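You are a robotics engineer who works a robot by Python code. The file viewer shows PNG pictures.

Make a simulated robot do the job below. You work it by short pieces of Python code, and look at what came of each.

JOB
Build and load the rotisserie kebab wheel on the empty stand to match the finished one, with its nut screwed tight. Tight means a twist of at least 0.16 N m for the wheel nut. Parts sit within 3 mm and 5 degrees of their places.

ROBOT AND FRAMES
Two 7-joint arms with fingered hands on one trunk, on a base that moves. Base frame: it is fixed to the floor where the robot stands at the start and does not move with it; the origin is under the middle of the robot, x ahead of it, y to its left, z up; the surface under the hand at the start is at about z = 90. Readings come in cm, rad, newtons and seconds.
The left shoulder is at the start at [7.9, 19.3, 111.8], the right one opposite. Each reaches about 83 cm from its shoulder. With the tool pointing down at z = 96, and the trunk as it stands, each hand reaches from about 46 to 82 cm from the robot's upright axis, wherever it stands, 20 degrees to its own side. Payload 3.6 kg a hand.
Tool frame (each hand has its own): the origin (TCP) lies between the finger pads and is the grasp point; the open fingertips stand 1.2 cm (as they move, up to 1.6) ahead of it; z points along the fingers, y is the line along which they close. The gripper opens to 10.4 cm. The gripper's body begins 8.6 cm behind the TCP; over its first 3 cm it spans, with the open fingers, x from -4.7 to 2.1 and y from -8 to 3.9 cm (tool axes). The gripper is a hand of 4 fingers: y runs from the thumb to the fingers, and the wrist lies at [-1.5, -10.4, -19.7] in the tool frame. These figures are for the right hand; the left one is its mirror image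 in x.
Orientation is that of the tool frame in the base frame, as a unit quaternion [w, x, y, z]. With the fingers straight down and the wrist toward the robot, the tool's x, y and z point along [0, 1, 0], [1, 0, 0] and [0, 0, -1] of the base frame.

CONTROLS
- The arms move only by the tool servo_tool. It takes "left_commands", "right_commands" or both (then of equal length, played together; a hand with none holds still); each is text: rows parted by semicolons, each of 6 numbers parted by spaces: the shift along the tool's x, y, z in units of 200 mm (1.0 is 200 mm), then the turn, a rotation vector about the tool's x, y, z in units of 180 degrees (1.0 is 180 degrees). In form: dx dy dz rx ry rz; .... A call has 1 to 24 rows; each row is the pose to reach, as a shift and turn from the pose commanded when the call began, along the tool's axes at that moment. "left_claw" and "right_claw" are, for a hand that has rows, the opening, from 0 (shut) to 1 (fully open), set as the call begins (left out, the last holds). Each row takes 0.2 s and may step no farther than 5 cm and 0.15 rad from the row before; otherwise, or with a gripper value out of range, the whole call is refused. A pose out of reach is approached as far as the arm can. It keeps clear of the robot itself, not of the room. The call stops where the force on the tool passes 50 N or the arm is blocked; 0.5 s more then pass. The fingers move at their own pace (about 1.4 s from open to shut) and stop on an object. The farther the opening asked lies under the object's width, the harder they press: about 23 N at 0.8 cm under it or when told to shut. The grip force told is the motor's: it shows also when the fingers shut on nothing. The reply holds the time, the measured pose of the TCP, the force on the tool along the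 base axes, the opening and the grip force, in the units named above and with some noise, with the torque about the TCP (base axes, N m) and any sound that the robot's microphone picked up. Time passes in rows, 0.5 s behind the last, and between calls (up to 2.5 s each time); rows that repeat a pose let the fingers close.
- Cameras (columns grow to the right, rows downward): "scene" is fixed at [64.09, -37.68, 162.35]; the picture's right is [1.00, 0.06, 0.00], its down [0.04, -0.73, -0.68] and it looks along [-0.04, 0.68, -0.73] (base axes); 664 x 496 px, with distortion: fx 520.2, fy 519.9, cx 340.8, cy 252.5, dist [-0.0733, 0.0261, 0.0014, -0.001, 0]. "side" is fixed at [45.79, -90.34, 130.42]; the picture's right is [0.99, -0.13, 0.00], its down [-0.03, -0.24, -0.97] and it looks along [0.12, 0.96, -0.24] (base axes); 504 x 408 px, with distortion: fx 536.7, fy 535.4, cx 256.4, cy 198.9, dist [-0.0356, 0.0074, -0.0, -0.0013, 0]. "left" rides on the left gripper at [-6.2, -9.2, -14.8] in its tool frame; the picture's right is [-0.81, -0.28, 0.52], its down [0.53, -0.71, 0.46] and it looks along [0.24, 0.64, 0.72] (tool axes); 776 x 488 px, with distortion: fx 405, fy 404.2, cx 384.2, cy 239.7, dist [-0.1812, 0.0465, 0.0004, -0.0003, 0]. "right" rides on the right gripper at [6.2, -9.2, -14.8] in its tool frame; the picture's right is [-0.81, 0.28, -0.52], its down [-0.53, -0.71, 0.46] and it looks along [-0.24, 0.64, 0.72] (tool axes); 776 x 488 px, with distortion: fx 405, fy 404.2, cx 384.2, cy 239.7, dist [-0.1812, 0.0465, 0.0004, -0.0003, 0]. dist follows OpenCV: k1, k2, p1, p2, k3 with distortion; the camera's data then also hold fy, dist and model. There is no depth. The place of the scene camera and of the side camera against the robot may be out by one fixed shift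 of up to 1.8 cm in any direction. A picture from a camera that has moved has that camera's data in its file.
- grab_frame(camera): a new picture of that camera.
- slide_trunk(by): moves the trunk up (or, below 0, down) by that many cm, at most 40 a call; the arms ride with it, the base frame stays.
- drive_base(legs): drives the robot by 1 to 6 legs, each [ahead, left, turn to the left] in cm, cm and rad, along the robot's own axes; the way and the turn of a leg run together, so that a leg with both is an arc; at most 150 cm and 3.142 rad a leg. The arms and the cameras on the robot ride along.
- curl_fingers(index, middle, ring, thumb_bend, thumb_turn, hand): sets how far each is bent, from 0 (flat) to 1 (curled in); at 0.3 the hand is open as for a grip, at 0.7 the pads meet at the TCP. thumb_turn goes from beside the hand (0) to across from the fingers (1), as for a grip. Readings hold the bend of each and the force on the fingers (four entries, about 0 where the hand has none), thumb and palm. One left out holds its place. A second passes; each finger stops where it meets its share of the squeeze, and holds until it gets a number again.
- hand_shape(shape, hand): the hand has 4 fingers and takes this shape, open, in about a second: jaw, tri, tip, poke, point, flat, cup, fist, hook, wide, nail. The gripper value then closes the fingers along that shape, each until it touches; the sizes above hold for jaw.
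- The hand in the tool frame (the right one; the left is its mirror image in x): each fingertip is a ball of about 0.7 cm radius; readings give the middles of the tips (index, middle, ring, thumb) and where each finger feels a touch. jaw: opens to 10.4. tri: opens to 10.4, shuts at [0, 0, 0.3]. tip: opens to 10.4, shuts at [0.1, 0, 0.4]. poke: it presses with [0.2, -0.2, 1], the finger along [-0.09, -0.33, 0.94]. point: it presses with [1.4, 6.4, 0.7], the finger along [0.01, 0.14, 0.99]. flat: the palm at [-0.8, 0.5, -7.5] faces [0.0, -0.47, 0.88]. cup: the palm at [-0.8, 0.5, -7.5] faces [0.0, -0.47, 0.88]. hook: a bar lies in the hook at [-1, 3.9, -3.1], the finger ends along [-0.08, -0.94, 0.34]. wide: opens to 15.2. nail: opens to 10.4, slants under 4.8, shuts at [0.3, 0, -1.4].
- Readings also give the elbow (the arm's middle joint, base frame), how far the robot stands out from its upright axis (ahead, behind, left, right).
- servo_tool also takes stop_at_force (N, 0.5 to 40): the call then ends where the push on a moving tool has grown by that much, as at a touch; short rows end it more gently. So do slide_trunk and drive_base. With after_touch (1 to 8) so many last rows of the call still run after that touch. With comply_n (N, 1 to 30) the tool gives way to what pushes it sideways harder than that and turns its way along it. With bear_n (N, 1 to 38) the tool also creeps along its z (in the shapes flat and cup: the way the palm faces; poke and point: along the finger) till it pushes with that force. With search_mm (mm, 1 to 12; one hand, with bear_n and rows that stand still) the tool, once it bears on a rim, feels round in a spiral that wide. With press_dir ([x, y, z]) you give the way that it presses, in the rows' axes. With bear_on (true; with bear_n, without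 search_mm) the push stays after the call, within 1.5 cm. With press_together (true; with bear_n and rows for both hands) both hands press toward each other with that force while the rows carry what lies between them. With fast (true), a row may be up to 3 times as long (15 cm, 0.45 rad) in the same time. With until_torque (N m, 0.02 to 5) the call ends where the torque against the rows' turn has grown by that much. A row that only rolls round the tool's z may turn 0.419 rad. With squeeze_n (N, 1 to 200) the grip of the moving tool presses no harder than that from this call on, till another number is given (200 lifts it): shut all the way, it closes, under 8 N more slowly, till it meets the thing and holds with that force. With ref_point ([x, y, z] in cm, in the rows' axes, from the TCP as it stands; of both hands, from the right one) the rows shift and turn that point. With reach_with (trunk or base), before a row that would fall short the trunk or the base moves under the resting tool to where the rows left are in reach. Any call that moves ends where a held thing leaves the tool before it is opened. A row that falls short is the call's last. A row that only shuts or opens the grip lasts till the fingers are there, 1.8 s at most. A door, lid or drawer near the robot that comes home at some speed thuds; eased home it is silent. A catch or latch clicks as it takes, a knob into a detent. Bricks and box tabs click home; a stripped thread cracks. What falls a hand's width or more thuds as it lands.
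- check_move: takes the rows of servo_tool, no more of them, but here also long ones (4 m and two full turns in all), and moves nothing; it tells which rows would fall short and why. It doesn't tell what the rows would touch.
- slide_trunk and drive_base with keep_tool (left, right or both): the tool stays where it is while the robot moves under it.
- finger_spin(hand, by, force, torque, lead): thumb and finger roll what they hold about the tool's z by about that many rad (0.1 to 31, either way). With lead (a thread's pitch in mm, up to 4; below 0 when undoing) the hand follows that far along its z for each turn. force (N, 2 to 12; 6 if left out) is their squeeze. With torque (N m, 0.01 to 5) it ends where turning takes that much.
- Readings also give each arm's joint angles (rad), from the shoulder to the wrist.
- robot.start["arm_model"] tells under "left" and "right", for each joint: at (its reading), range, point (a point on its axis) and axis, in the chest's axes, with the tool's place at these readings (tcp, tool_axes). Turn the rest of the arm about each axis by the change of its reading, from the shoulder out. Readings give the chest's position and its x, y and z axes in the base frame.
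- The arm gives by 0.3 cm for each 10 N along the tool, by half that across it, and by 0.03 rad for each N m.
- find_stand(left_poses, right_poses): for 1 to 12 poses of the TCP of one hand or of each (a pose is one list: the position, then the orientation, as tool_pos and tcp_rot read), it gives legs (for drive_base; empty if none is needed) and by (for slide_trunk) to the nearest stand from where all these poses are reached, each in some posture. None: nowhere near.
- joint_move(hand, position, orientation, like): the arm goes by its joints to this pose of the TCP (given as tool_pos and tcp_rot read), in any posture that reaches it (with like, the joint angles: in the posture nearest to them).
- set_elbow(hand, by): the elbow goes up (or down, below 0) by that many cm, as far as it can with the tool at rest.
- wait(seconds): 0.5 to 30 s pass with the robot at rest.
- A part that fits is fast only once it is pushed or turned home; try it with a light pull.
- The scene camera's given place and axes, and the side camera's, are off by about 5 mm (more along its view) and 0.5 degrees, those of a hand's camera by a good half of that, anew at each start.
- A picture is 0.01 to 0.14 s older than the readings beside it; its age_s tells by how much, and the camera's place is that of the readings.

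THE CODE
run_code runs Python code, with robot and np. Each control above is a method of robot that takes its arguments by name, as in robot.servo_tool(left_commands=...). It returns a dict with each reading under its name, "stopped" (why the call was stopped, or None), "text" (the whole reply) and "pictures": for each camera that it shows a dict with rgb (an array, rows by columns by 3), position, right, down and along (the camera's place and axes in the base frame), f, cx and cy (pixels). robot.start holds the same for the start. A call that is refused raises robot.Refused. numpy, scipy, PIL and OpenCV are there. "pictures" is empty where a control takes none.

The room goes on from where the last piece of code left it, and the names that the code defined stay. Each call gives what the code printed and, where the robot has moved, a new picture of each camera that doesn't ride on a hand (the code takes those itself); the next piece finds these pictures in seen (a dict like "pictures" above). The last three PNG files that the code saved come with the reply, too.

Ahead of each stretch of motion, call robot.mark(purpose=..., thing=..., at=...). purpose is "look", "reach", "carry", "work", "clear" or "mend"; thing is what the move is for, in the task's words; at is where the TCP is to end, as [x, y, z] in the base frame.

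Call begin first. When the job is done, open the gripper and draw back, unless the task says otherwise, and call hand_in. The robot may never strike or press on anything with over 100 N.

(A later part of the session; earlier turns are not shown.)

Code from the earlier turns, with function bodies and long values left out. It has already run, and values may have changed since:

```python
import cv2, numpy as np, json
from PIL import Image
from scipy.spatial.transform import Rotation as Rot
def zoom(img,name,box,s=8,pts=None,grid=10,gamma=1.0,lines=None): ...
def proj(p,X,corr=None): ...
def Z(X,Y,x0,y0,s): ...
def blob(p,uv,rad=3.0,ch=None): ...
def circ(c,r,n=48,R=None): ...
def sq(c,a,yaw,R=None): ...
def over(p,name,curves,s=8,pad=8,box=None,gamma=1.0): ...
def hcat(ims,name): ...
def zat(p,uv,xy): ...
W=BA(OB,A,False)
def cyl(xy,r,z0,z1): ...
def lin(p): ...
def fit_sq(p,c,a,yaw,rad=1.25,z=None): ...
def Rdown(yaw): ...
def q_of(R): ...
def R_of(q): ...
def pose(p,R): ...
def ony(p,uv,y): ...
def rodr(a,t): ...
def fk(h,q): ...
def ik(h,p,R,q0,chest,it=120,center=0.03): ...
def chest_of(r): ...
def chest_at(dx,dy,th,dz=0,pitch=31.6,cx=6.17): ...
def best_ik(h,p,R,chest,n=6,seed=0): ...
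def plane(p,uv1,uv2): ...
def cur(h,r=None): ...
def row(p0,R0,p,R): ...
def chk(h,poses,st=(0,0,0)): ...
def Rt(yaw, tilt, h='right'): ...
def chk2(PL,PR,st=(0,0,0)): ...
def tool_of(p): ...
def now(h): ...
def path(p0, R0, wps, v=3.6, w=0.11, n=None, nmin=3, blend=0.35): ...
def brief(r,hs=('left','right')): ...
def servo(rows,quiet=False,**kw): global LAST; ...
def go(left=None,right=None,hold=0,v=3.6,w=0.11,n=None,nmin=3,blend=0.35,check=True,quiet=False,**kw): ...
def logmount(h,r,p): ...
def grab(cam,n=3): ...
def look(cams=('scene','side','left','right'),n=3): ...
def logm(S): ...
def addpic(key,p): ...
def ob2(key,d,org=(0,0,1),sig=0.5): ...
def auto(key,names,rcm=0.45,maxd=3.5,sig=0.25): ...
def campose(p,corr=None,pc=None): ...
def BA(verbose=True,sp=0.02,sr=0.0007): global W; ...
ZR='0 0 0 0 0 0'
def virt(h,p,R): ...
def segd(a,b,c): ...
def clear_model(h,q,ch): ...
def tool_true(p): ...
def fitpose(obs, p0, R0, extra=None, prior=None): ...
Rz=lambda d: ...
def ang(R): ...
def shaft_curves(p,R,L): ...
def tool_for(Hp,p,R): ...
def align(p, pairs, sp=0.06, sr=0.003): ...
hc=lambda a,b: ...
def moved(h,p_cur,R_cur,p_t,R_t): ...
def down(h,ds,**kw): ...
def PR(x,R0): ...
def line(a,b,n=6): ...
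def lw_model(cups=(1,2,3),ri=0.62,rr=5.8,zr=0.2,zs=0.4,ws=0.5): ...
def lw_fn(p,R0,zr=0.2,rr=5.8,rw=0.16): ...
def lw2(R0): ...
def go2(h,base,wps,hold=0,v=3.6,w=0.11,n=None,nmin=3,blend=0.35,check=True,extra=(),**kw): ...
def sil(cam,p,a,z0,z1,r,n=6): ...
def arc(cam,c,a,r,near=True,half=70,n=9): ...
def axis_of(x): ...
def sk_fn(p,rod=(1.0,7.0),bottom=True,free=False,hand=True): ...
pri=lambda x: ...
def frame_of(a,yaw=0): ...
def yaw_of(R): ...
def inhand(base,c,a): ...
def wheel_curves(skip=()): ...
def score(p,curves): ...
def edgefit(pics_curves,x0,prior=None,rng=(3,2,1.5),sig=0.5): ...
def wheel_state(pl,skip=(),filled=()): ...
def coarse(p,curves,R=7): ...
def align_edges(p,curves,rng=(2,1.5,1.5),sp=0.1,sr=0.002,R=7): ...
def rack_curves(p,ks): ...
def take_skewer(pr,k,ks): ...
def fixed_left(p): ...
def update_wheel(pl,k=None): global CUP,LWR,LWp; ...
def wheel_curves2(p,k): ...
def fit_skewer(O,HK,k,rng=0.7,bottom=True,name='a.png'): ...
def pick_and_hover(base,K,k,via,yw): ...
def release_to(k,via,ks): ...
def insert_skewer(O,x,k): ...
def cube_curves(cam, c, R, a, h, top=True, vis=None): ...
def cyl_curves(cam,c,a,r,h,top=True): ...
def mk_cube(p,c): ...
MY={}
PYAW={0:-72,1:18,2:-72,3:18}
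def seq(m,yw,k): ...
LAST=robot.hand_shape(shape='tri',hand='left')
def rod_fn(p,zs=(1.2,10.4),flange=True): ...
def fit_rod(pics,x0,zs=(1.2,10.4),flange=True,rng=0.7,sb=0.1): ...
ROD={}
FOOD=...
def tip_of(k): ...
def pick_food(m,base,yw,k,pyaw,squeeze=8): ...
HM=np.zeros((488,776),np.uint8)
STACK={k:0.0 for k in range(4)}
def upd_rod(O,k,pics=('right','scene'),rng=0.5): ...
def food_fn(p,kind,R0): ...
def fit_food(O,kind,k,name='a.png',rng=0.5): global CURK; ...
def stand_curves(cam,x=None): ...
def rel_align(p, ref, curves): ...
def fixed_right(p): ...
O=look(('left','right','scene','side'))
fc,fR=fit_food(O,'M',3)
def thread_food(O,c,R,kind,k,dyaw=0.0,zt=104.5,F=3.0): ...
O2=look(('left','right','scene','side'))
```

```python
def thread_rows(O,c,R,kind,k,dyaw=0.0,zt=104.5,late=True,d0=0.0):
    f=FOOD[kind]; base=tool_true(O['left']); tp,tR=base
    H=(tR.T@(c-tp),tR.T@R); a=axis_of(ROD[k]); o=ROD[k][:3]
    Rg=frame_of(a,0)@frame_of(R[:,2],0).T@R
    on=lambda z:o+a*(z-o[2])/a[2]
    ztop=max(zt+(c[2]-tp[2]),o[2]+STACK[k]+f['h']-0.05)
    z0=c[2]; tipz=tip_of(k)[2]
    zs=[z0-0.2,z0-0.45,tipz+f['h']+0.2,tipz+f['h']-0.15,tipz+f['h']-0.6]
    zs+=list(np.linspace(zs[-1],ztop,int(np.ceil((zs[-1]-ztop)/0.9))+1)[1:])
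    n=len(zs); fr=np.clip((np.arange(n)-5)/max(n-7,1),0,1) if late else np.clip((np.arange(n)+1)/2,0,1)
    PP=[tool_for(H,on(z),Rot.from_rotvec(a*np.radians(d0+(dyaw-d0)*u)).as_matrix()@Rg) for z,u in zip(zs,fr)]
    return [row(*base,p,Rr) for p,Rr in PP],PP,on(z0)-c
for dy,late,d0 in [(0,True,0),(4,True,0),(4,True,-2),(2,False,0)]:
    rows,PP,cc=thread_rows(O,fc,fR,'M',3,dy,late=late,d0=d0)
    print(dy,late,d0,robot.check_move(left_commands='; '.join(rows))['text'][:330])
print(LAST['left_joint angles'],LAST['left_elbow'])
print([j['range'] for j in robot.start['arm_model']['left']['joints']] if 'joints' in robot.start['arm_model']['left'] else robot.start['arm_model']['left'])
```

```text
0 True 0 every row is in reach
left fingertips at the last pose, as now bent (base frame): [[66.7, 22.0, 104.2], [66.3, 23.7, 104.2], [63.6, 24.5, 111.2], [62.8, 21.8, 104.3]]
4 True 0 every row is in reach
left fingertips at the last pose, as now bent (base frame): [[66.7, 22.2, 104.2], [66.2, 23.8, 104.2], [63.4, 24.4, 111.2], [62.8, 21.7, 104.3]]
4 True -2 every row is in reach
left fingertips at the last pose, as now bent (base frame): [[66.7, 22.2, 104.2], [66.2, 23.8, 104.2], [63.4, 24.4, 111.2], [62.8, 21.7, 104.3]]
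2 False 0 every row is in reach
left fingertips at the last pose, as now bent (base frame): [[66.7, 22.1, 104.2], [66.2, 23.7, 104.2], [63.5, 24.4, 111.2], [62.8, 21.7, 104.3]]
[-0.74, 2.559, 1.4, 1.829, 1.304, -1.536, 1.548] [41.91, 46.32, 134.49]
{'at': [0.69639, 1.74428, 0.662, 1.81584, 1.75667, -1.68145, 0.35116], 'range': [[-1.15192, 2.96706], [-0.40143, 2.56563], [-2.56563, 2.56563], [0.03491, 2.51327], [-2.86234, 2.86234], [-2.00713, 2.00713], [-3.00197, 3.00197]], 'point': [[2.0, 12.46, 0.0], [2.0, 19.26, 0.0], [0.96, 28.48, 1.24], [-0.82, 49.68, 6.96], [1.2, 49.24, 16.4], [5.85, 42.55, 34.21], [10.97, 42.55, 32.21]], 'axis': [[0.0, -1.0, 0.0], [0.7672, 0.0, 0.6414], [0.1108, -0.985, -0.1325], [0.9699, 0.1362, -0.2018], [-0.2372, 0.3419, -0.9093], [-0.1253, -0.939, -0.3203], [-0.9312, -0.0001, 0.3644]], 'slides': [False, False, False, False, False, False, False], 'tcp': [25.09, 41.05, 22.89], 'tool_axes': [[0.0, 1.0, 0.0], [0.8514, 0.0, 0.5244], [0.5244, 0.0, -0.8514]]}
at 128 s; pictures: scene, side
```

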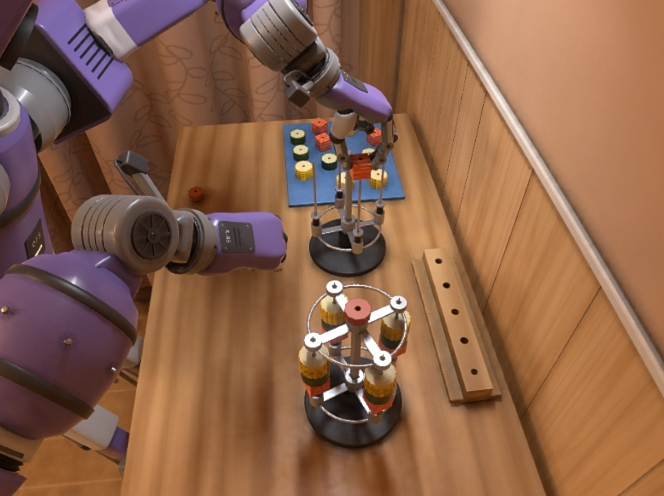

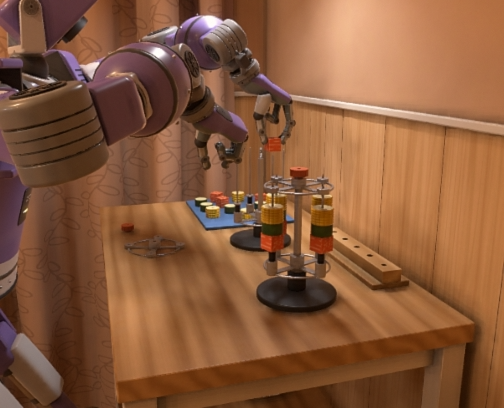

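```python
rows,PP,cc=thread_rows(O,fc,fR,'M',3,4,late=True,d0=-0.5)
robot.mark(purpose='carry',thing='meat cube',at=PP[-1][0].tolist())
base=tool_true(O['left'])
rows=[rows[0],rows[1],row(*base,PP[1][0]-[0,0,0.15],PP[1][1])]
r=servo({'left':rows+rows[-1:]})
O=look(('left','right','scene')); fc,fR=fit_food(O,'M',3)
```

```text
left pos [64.87, 22.27, 114.42] F [0.2, 0.6, 0.7] M [0.05, 0.02, 0.01] w 2.21 grip 8.6 ff [4.8, 2.9, 0.0, 0.1, 7.6, 0.1] q [-0.74, 2.56, 1.38, 1.84, 1.28, -1.53, 1.56] elb [41.61, 46.31, 133.95]
t 129.1 stopped None ["left joints allow a turn about the tool's z of: [1.92, 0.0]"]
right shift px [[-0.16  0.53]] 0.1
left align (array([-0.5,  1. ]), array([ 0.031, -0.031,  0.043,  0.001,  0.001,  0.001]), 0.28) rods [0.16, 0.21, 0.17, 0.18]
food [ 64.747  22.305 114.858] [13.79 -0.04  0.24] 0.31 c-c0 [ 0.013 -0.027 -0.033] bottom-tip [ 0.041 -0.036  0.425] rod tilt [ 0.002 -0.004]
at 129 s; pictures: scene, side, a.png
```

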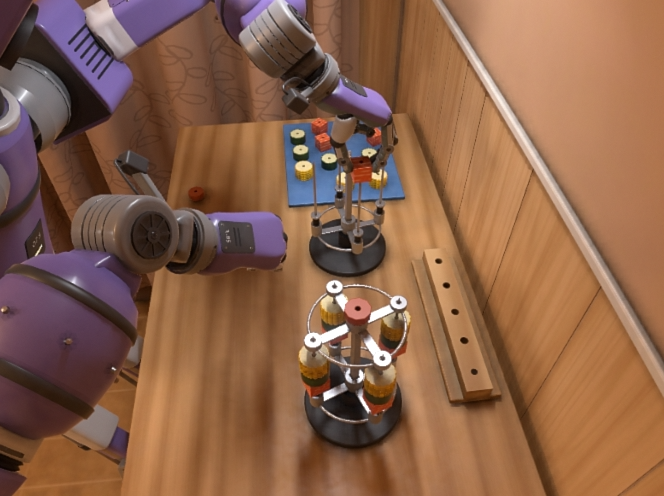

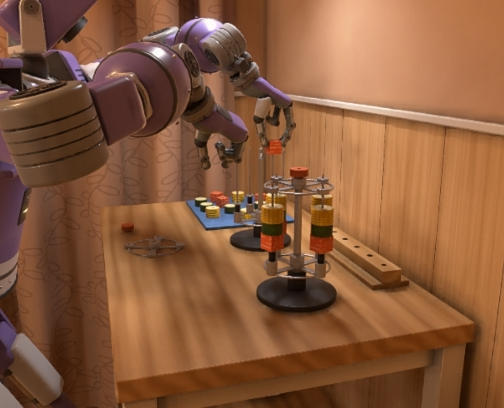

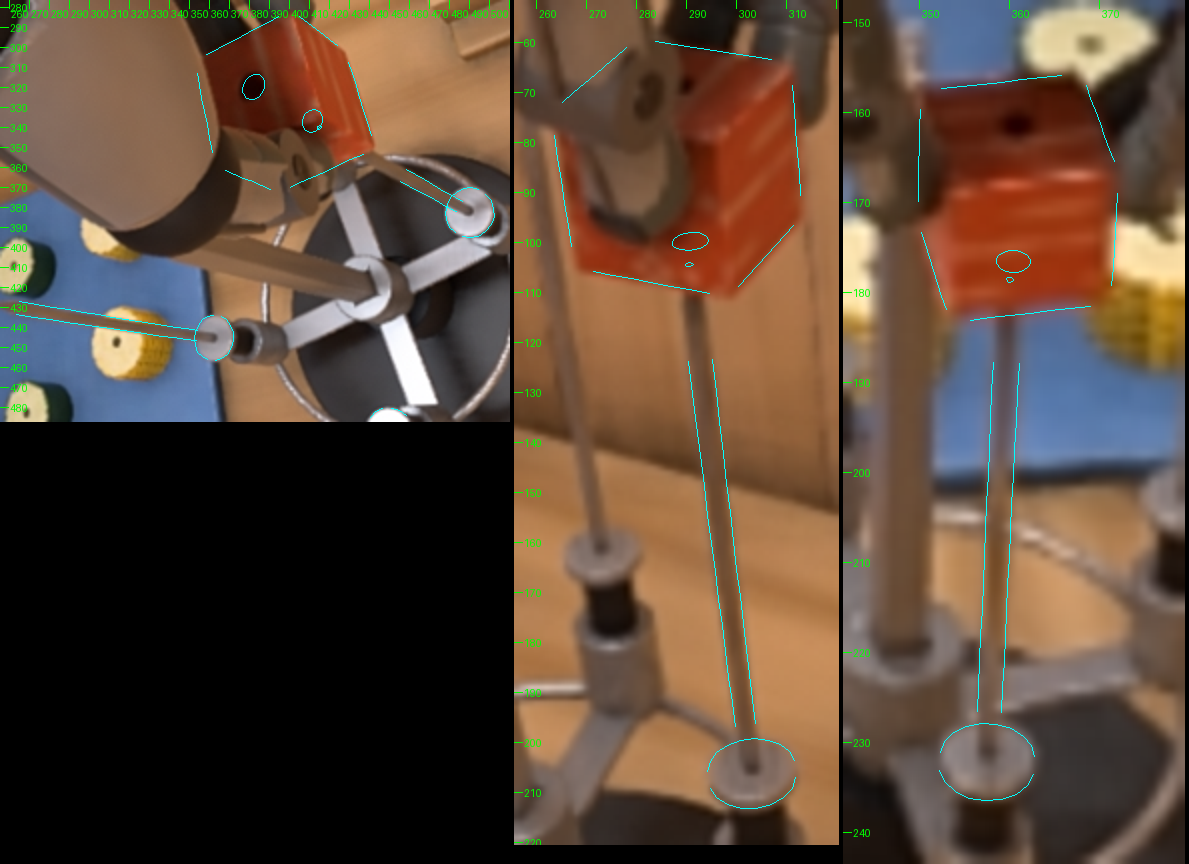

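```python
def thread_rows(O,c,R,kind,k,dyaw=0.0,zt=104.5,late=True,d0=0.0,step=0.9):
    f=FOOD[kind]; base=tool_true(O['left']); tp,tR=base
    H=(tR.T@(c-tp),tR.T@R); a=axis_of(ROD[k]); o=ROD[k][:3]
    Rg=frame_of(a,0)@frame_of(R[:,2],0).T@R
    on=lambda z:o+a*(z-o[2])/a[2]
    ztop=max(zt+(c[2]-tp[2]),o[2]+STACK[k]+f['h']-0.05)
    z0=c[2]; zt_=tip_of(k)[2]+f['h']; gap=z0-zt_
    zs=[z0-0.25*gap,z0-0.55*gap,zt_+0.05,zt_-0.35,zt_-0.8]
    zs+=list(np.linspace(zs[-1],ztop,int(np.ceil((zs[-1]-ztop)/step))+1)[1:])
    n=len(zs); fr=np.clip((np.arange(n)-5)/max(n-7,1),0,1) if late else np.clip((np.arange(n)+1)/2,0,1)
    PP=[tool_for(H,on(z),Rot.from_rotvec(a*np.radians(d0+(dyaw-d0)*u)).as_matrix()@Rg) for z,u in zip(zs,fr)]
    return [row(*base,p,Rr) for p,Rr in PP],PP,on(z0)-c
def thread_food(O,c,R,kind,k,dyaw=0.0,F=3.0,**kw):
    rows,PP,cc=thread_rows(O,c,R,kind,k,dyaw,**kw)
    t=robot.check_move(left_commands='; '.join(rows))['text']
    if 'fall short' in t: print('NOT MOVED',t); return None
    print('corr',cc.round(2),'end',PP[-1][0].round(2))
    robot.mark(purpose='carry',thing=FOOD[kind]['name'],at=PP[-1][0].tolist())
    return servo({'left':rows},stop_at_force=F)
r=thread_food(O,fc,fR,'M',3,dyaw=4.0)
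O2=look(('left','right','scene','side'))
hcat([zoom(O2['right'],None,(150,0,380,310),3,grid=0),zoom(O2['left'],None,(250,200,560,488),3,grid=0)],'a.png')
```

```text
corr [-0.03  0.04  0.  ] end [ 64.78  22.27 104.5 ]
left pos [64.67, 22.37, 104.49] F [0.1, -1.0, 0.6] M [-0.01, -0.01, 0.02] w 2.22 grip 8.1 ff [5.1, 2.7, 0.1, 0.0, 7.8, 0.0] q [-0.96, 2.56, 1.36, 1.9, 1.06, -1.54, 1.74] elb [43.75, 46.1, 127.92]
t 134.0 stopped None ["left joints allow a turn about the tool's z of: [2.269, 0.0]"]
at 134 s; pictures: scene, side, a.png
```

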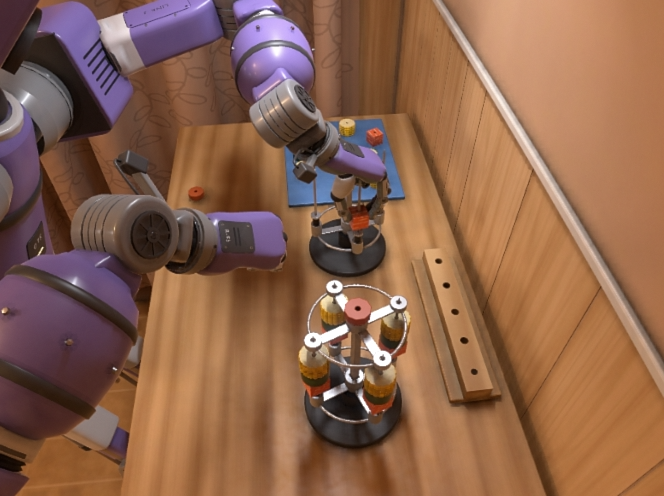

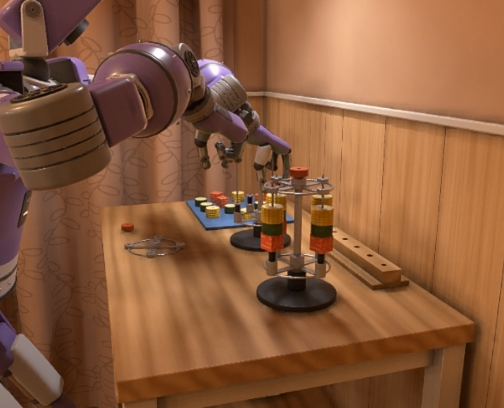

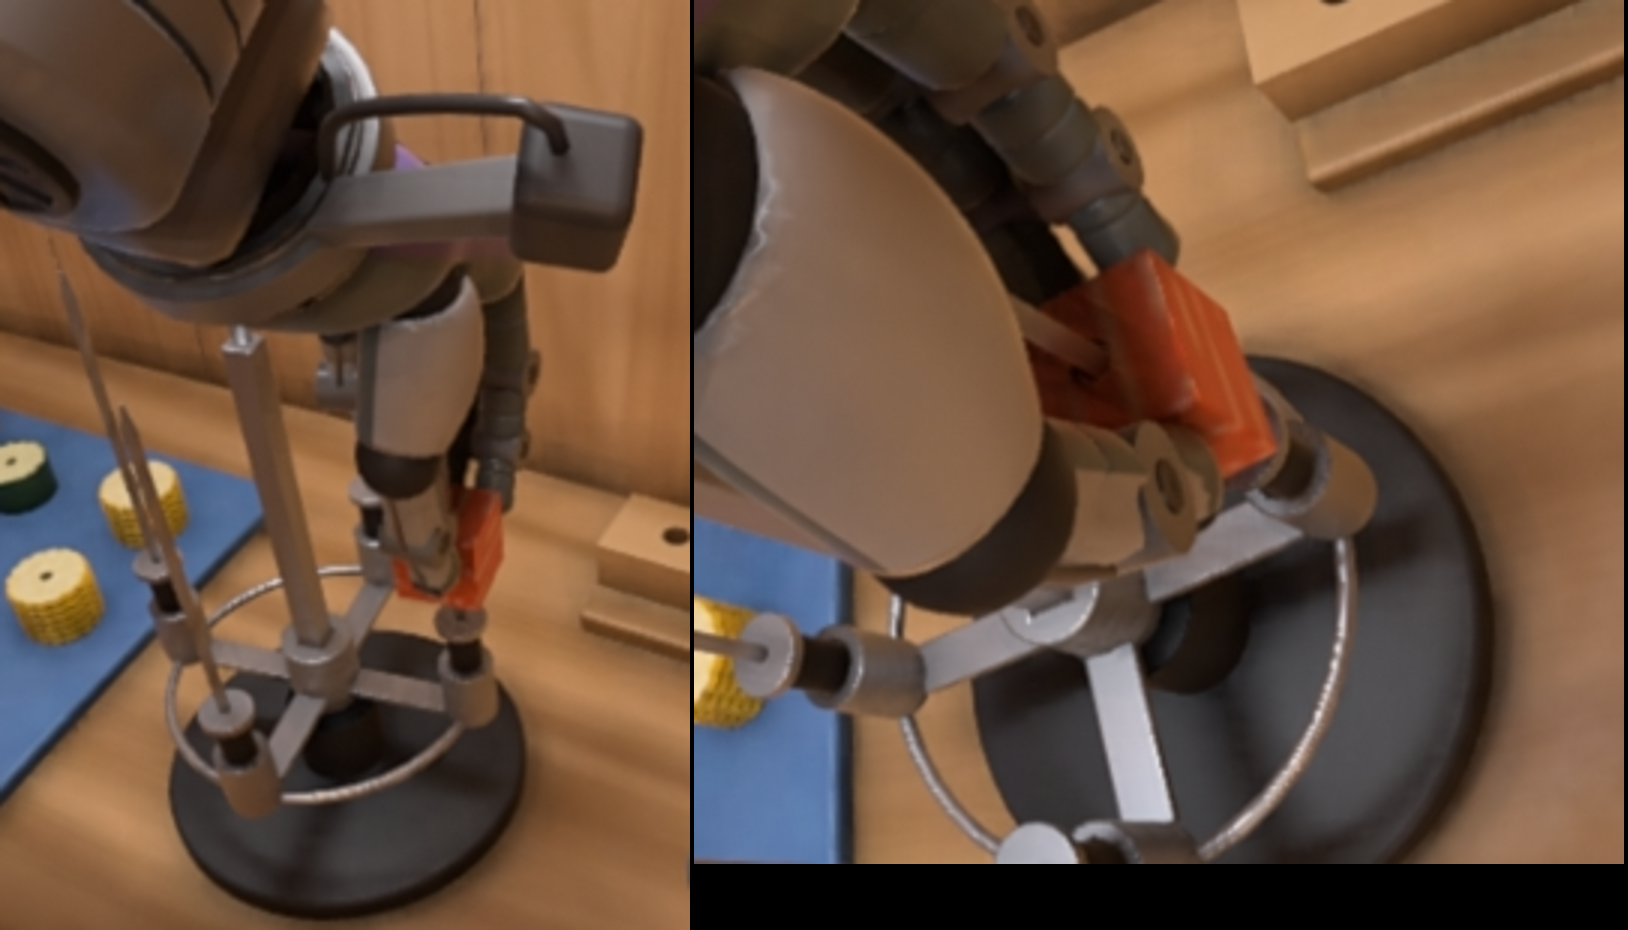

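```python
robot.mark(purpose='clear',thing='meat cube',at=[64.7,22.4,116])
r=servo({'left':[ZR]},left_claw=0.39)
O2=look(('left','right','scene'))
hcat([zoom(O2['right'],None,(150,0,380,310),3,grid=0),zoom(O2['left'],None,(250,200,560,488),3,grid=0)],'a.png')
print(LAST['left_fingertips'])
```

```text
left pos [64.67, 22.37, 104.5] F [0.9, -0.5, 0.5] M [0.0, 0.0, 0.01] w 3.96 grip 0.0 ff [0.0, 0.1, 0.1, 0.1, 0.0, 0.1] q [-0.96, 2.56, 1.36, 1.9, 1.06, -1.54, 1.73] elb [43.74, 46.49, 127.81]
t 135.7 stopped None ["left joints allow a turn about the tool's z of: [2.269, 0.0]"]
[[-0.88, 2.68, 0.47], [0.78, 2.75, 0.37], [2.46, -0.73, -5.65], [0.0, -2.86, 0.3]]
at 136 s; pictures: scene, side, a.png
```

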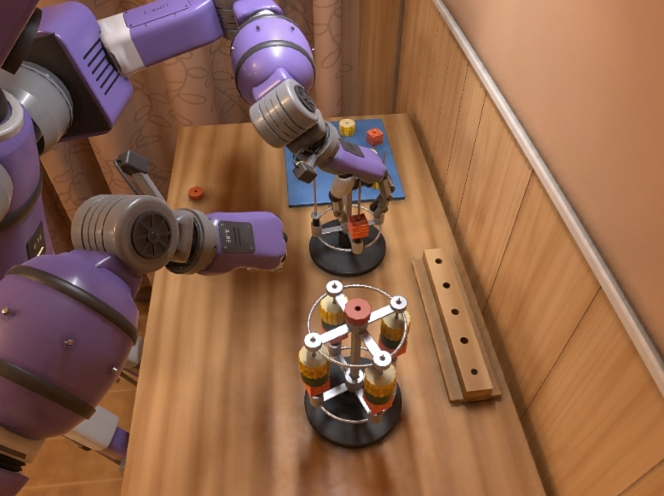

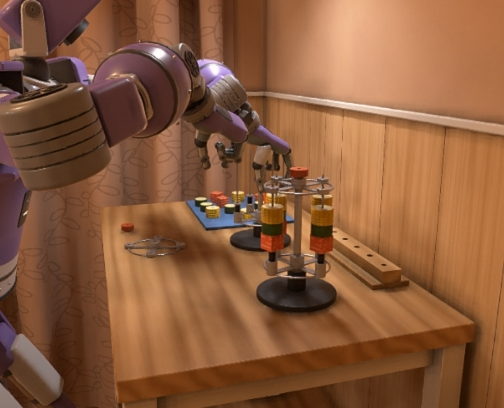

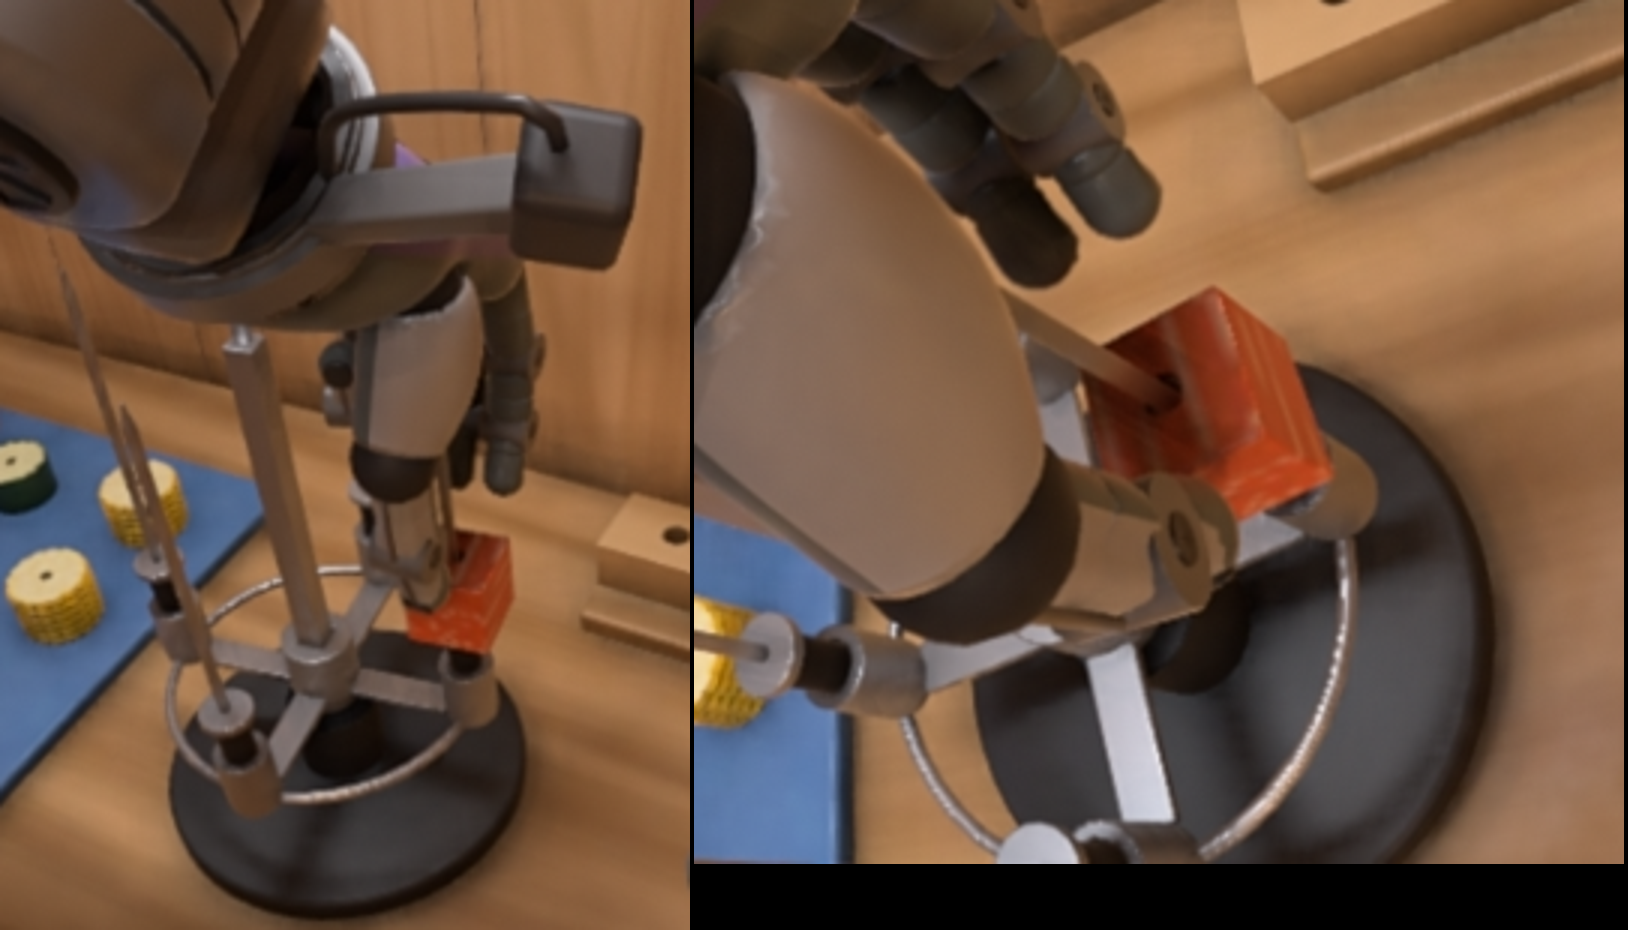

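```python
STACK[3]=2.7
def to_food(m,yw,claw=None,release=False,dy_up=0.0,za=99.5):
    tp,tR=now('left'); y0=yaw_of(tR); c=W[m]; pa=np.array([c[0],c[1],za]); d=pa[:2]-tp[:2]
    s=np.linspace(0,1,60); dist=np.linalg.norm(tp[:2]+s[:,None]*d-W['stand'][:2],axis=1); s1=s[np.max(np.nonzero(dist<11.0)[0])]
    p1=np.r_[tp[:2]+s1*d,116.0]
    wps=[([tp[0],tp[1],116.5],Rdown(y0+dy_up)),(p1,Rdown(y0+dy_up+(yw-y0-dy_up)*0.45)),(np.r_[pa[:2]-0.1*(1-s1)*d,za+4],Rdown(yw)),(pa,Rdown(yw))]
    if release:
        robot.mark(purpose='clear',thing=release,at=[tp[0],tp[1],116.5])
        r=servo({'left':[ZR]},left_claw=claw)
        if r['stopped']: return None
    robot.mark(purpose='reach',thing=FOOD[m[0]]['name'],at=[c[0],c[1],c[2]-0.4])
    r=go2('left',(tp,tR),wps,v=3.4,hold=1,blend=0.25,**({} if claw is None or release else {'left_claw':claw}))
    return look(('left','right','scene'))
A=to_food('M2',-52.2,dy_up=-7)
def show_food(p,name='a.png',s=2):
    pts=[proj(p,W[m])[0] for m in LEFTF]
    zoom(p,name,(0,0,776,488),s,pts=pts,grid=0)
LEFTF=['M2','M3','M4','Z1','Z2','Z3','Z4','C1','C2','C3','C4']
show_food(A['left']); print({m:proj(A['left'],W[m])[0].round(1).tolist() for m in LEFTF})
Image.fromarray(A['right']['rgb']).save('b.png')
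```

```text
left pos [56.13, 57.88, 99.48] F [-0.1, -0.8, -0.1] M [-0.01, -0.02, 0.0] w 3.94 grip 0.1 ff [0.0, 0.0, 0.0, 0.0, 0.0, 0.0] q [-0.99, 1.67, 1.24, 1.41, 2.2, -1.11, -1.16] elb [22.53, 62.59, 123.48]
t 139.9 stopped None ["left joints allow a turn about the tool's z of: [1.92, -3.665]"]
{'M2': [444.0, 349.2], 'M3': [437.7, 467.5], 'M4': [288.5, 358.4], 'Z1': [548.4, 418.1], 'Z2': [541.4, 298.6], 'Z3': [446.5, 250.8], 'Z4': [335.8, 276.3], 'C1': [531.2, 191.9], 'C2': [418.5, 161.0], 'C3': [345.7, 184.0], 'C4': [341.9, 439.3]}
at 140 s; pictures: scene, side, a.png, b.png
```

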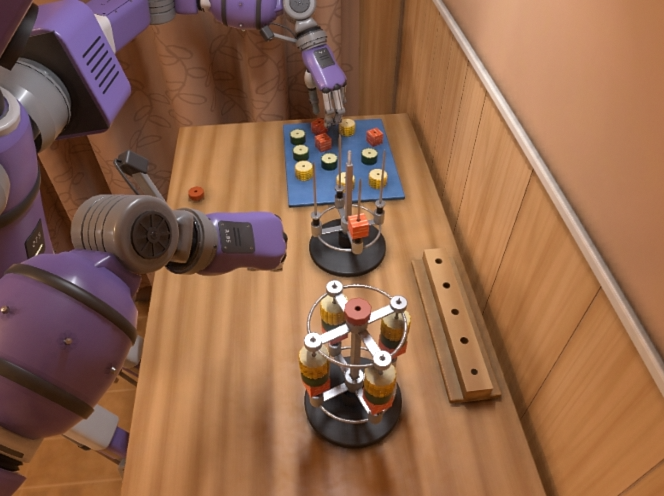

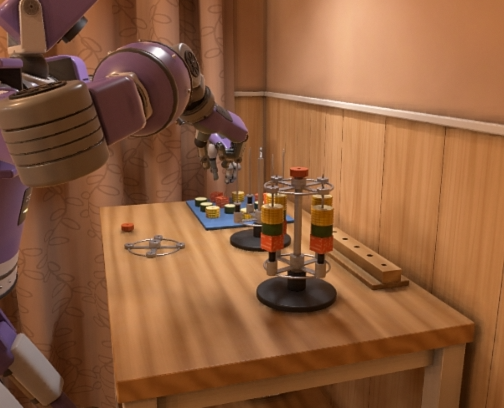

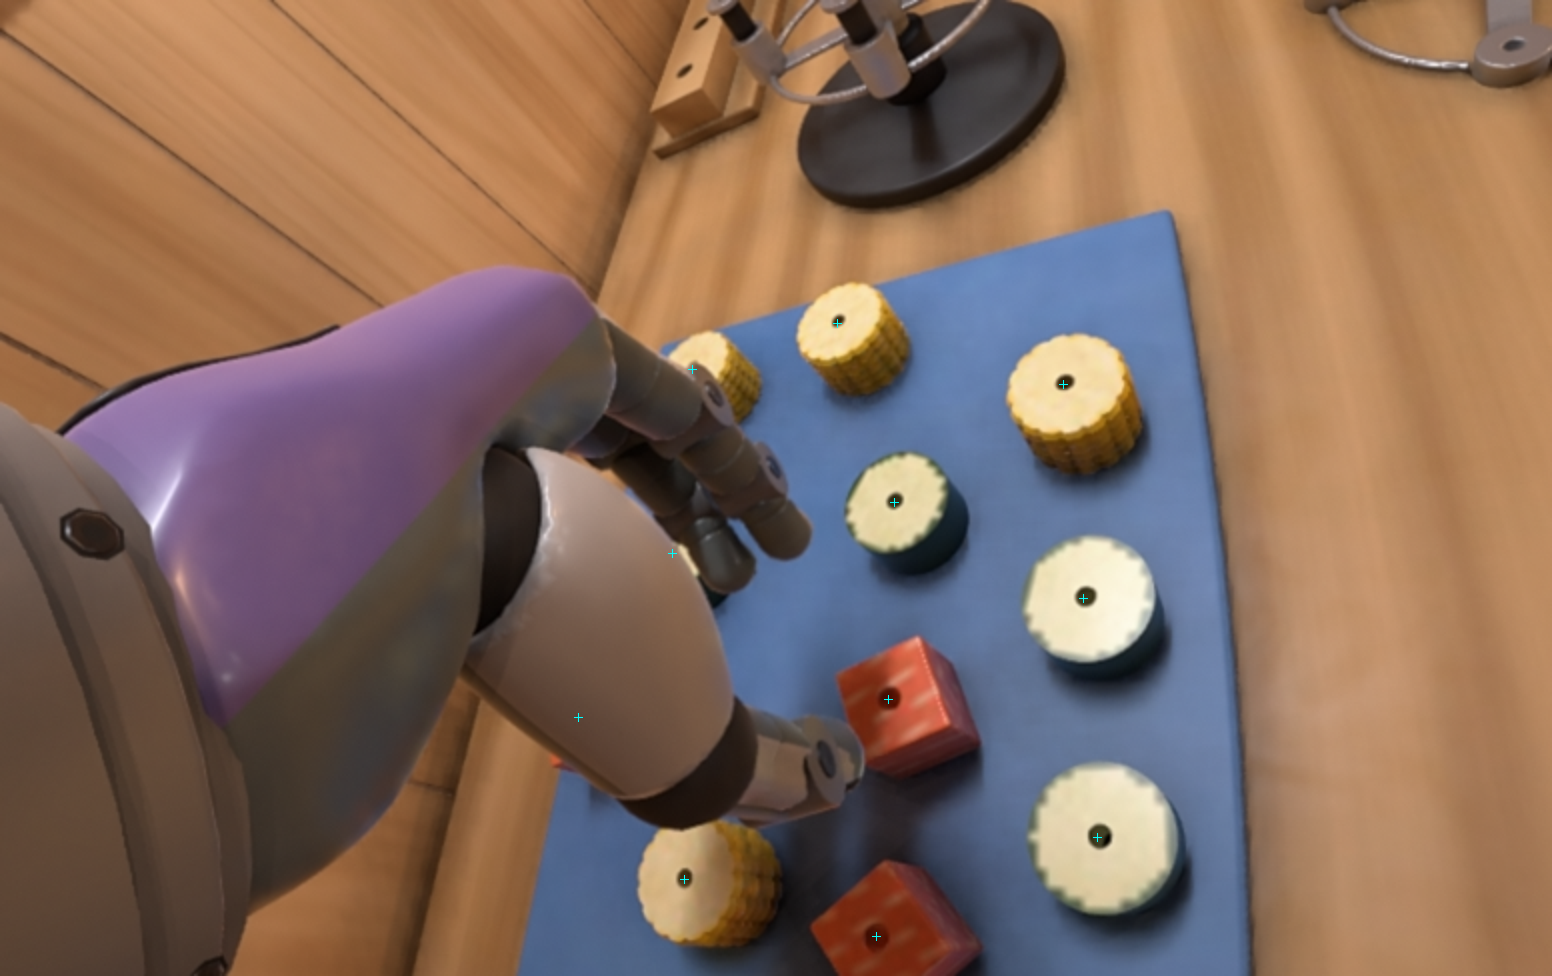

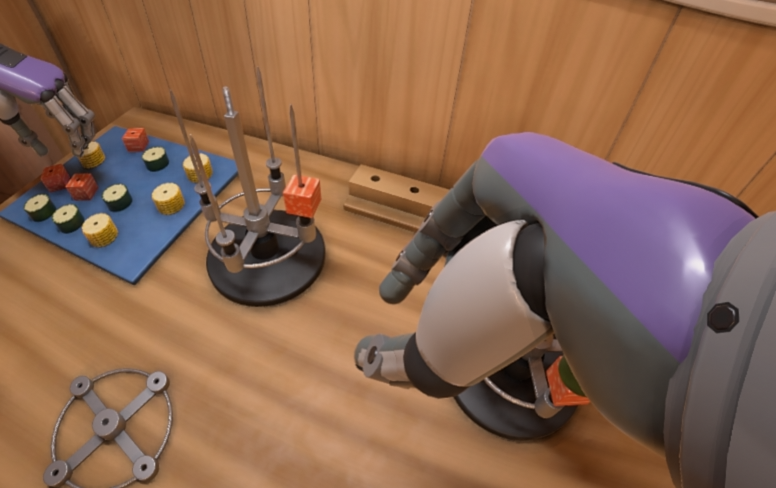

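```python
def align_food(p,skip=()):
    prs=[];used=[]
    for m in LEFTF:
        uv=proj(p,W[m])[0]
        if m in skip or not(12<uv[0]<764 and 12<uv[1]<476): continue
        u,v=uv.round().astype(int)
        if HM[v-9:v+10,u-9:u+10].any(): continue
        rad=0.3*405/np.linalg.norm(W[m]-campose(p)[0])+3
        b=blob(p,uv,rad+1.5); b=blob(p,b,rad)
        if np.linalg.norm(b-uv)<6: prs.append((W[m],b,0.4 if m[0]!='M' else 0.6)); used.append(m)
    res=align(p,prs); print('aligned on',used,'max res',abs(res).max().round(2),p['pc'].round(3)); return tool_true(p)
def fit_placed(O,kind,k,z,yaw=18.4):
    a=axis_of(ROD[k]); c0=ROD[k][:3]+a*z; R0=Rz(yaw)
    fs=[(p,food_fn(p,kind,R0)) for p in O]
    x,sd,md=edgefit(fs,np.r_[c0,0,0,0],prior=lambda x:np.r_[x[3:5]/0.01,x[5]/(0.2 if kind=='M' else 0.001),(x[:3]-c0)/0.2],rng=(2.5,2,1.5,1.5))
    c,R=PR(x,R0); print('placed',k,c.round(2),'off',(c-c0).round(2),ang(R),md); return [over(p,None,[q for q,_ in g(x)],8) for p,g in fs]
ims=fit_placed([fixed_right(A['right']),A['scene']],'M',3,2.7); hcat(ims,'b.png')
base=align_food(A['left']); print(base[0],yaw_of(base[1]))
O=pick_food('M2',base,-52.2,0,-66.8); LEFTF.remove('M2')
fc,fR=fit_food(O,'M',0)
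```

```text
right shift px [[-0.2   0.56]] 0.1
placed 3 [ 64.71  22.3  103.07] off [ 0.02 -0.09  0.07] [18.96  0.11 -0.18] 0.21
aligned on ['M3', 'Z1', 'Z2', 'Z3', 'C1', 'C2', 'C4'] max res 1.77 [-0.005  0.026  0.08  -0.001 -0.001  0.   ]
[56.109 58.074 99.525] -52.210742215687034
left pos [55.71, 57.73, 93.5] F [0.3, -0.7, -0.3] M [-0.01, 0.0, 0.01] w 3.94 grip 0.1 ff [0.1, 0.0, 0.0, 0.0, 0.1, 0.0] q [-0.93, 1.73, 0.94, 1.37, 2.36, -0.94, -1.32] elb [23.75, 61.76, 123.16]
t 141.5 stopped None ["left joints allow a turn about the tool's z of: [1.92, -3.84]"]
left pos [55.7, 57.73, 93.5] F [0.6, -0.9, -0.1] M [0.02, 0.0, 0.01] w 2.25 grip 8.3 ff [4.0, 3.4, 0.1, 0.1, 7.4, 0.1] q [-0.93, 1.73, 0.94, 1.37, 2.36, -0.94, -1.32] elb [23.75, 61.76, 123.16]
t 143.2 stopped None ["left joints allow a turn about the tool's z of: [1.92, -3.84]"]
[[-0.85, 1.73, 0.43], [0.88, 1.76, 0.38], [2.44, -0.71, -6.18], [0.01, -2.13, 0.37]] [[-0.81, 1.18, 0.41], [0.91, 1.31, 0.39], None, [-0.08, -1.51, 0.28]]
left pos [68.41, 29.61, 115.24] F [0.1, 0.5, -0.1] M [0.01, -0.06, 0.02] w 2.26 grip 7.8 ff [4.1, 3.6, 0.1, 0.1, 7.6, 0.0] q [-0.69, 2.4, 1.13, 1.3, 2.39, -1.1, -0.8] elb [38.81, 50.77, 133.82]
t 146.8 stopped None ["left joints allow a turn about the tool's z of: [0.524, -1.92]"]
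right shift px [[-0.01  0.6 ]] 0.09
left align (array([ 1.5, -1. ]), array([-0.047,  0.031,  0.049, -0.   , -0.   ,  0.002]), 0.34) rods [0.14, 0.21, 0.24, 0.19]
food [ 68.506  29.715 115.626] [-72.01  -0.48  -0.25] 0.34 c-c0 [0.02  0.007 0.022] bottom-tip [0.147 0.061 1.171] rod tilt [-0.    -0.011]
at 147 s; pictures: scene, side, b.png, a.png
```

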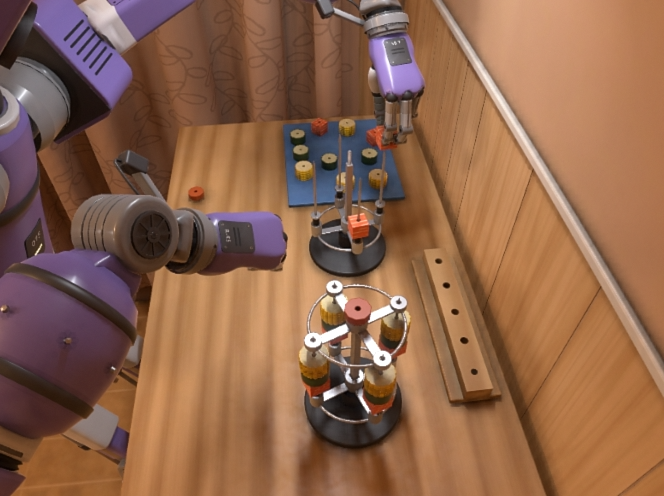

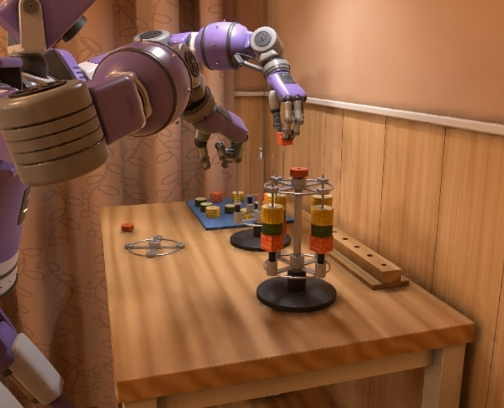

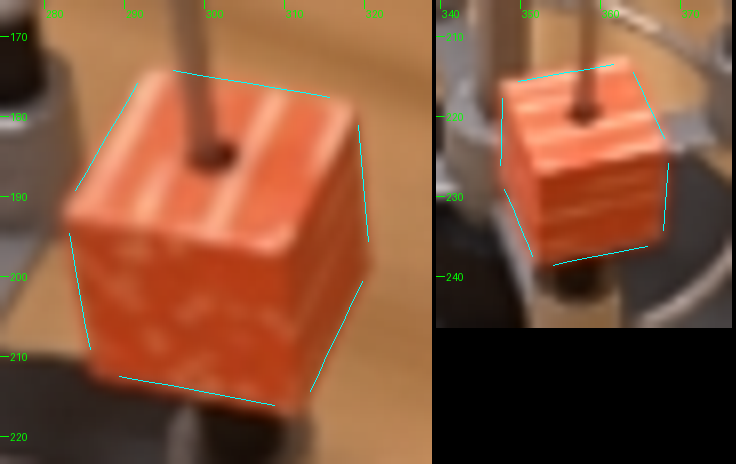

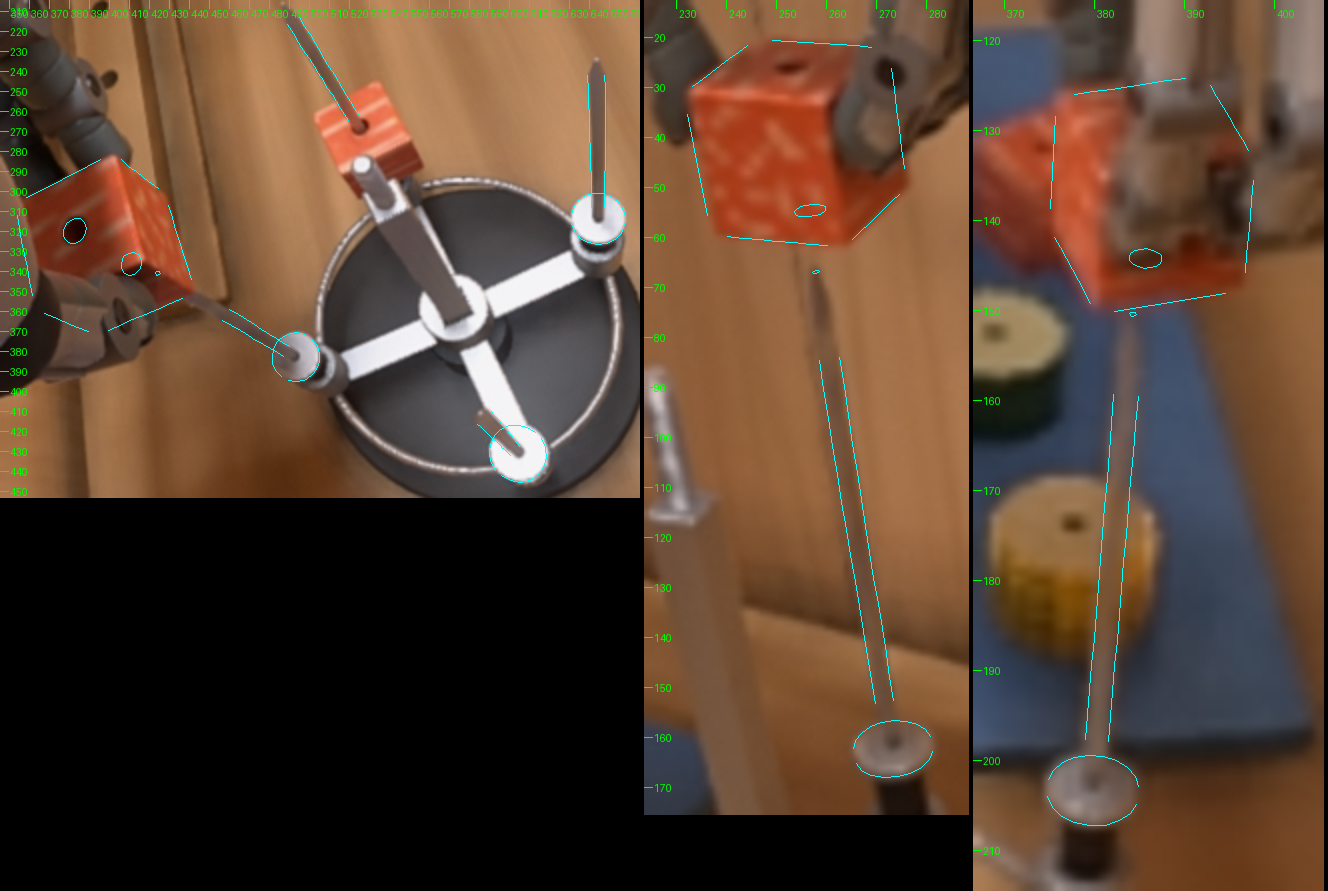

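```python
r=thread_food(O,fc,fR,'M',0,dyaw=0.4)
if r is not None and not r['stopped']:
    O2=look(('left','right','scene'),1)
    A=to_food('M3',-31.6,claw=0.39,release='meat cube'); STACK[0]=2.7
    ims=fit_placed([fixed_right(A['right']),A['scene']],'M',0,2.7)
    hcat([zoom(O2['right'],None,(150,0,380,310),2,grid=0),zoom(A['right'],None,(150,0,380,310),2,grid=0)]+ims,'b.png')
    show_food(A['left'],s=1)
```

```text
corr [-0.13 -0.12  0.  ] end [ 68.33  29.61 104.5 ]
left pos [68.01, 29.56, 104.54] F [-0.4, -0.2, -0.1] M [0.0, -0.01, -0.03] w 2.22 grip 8.2 ff [4.2, 3.4, 0.1, 0.0, 7.8, 0.0] q [-0.85, 2.37, 1.07, 1.4, 2.32, -0.89, -0.83] elb [39.85, 51.58, 129.72]
t 151.8 stopped None ["left joints allow a turn about the tool's z of: [0.524, -0.698]"]
left pos [68.06, 29.56, 104.55] F [0.2, -0.5, -0.3] M [0.02, 0.0, 0.01] w 3.95 grip 0.1 ff [0.0, 0.0, 0.0, 0.1, 0.1, 0.0] q [-0.85, 2.37, 1.07, 1.4, 2.32, -0.89, -0.83] elb [39.85, 51.58, 129.72]
t 153.2 stopped None ["left joints allow a turn about the tool's z of: [0.524, -0.698]"]
left pos [54.45, 64.03, 99.65] F [-0.7, 0.8, 0.1] M [-0.02, 0.0, -0.03] w 3.95 grip 0.0 ff [0.0, 0.0, 0.0, 0.0, 0.1, 0.1] q [-0.46, 1.54, 0.74, 1.41, 2.06, -1.02, -0.9] elb [18.65, 62.59, 122.29]
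t 157.4 stopped None ["left joints allow a turn about the tool's z of: [1.396, -3.84]"]
right shift px [[-0.24  0.48]] 0.1
placed 0 [ 68.51  29.85 102.99] off [ 0.12  0.11 -0.04] [17.03  0.2   0.05] 0.17
at 157 s; pictures: scene, side, b.png, a.png
```

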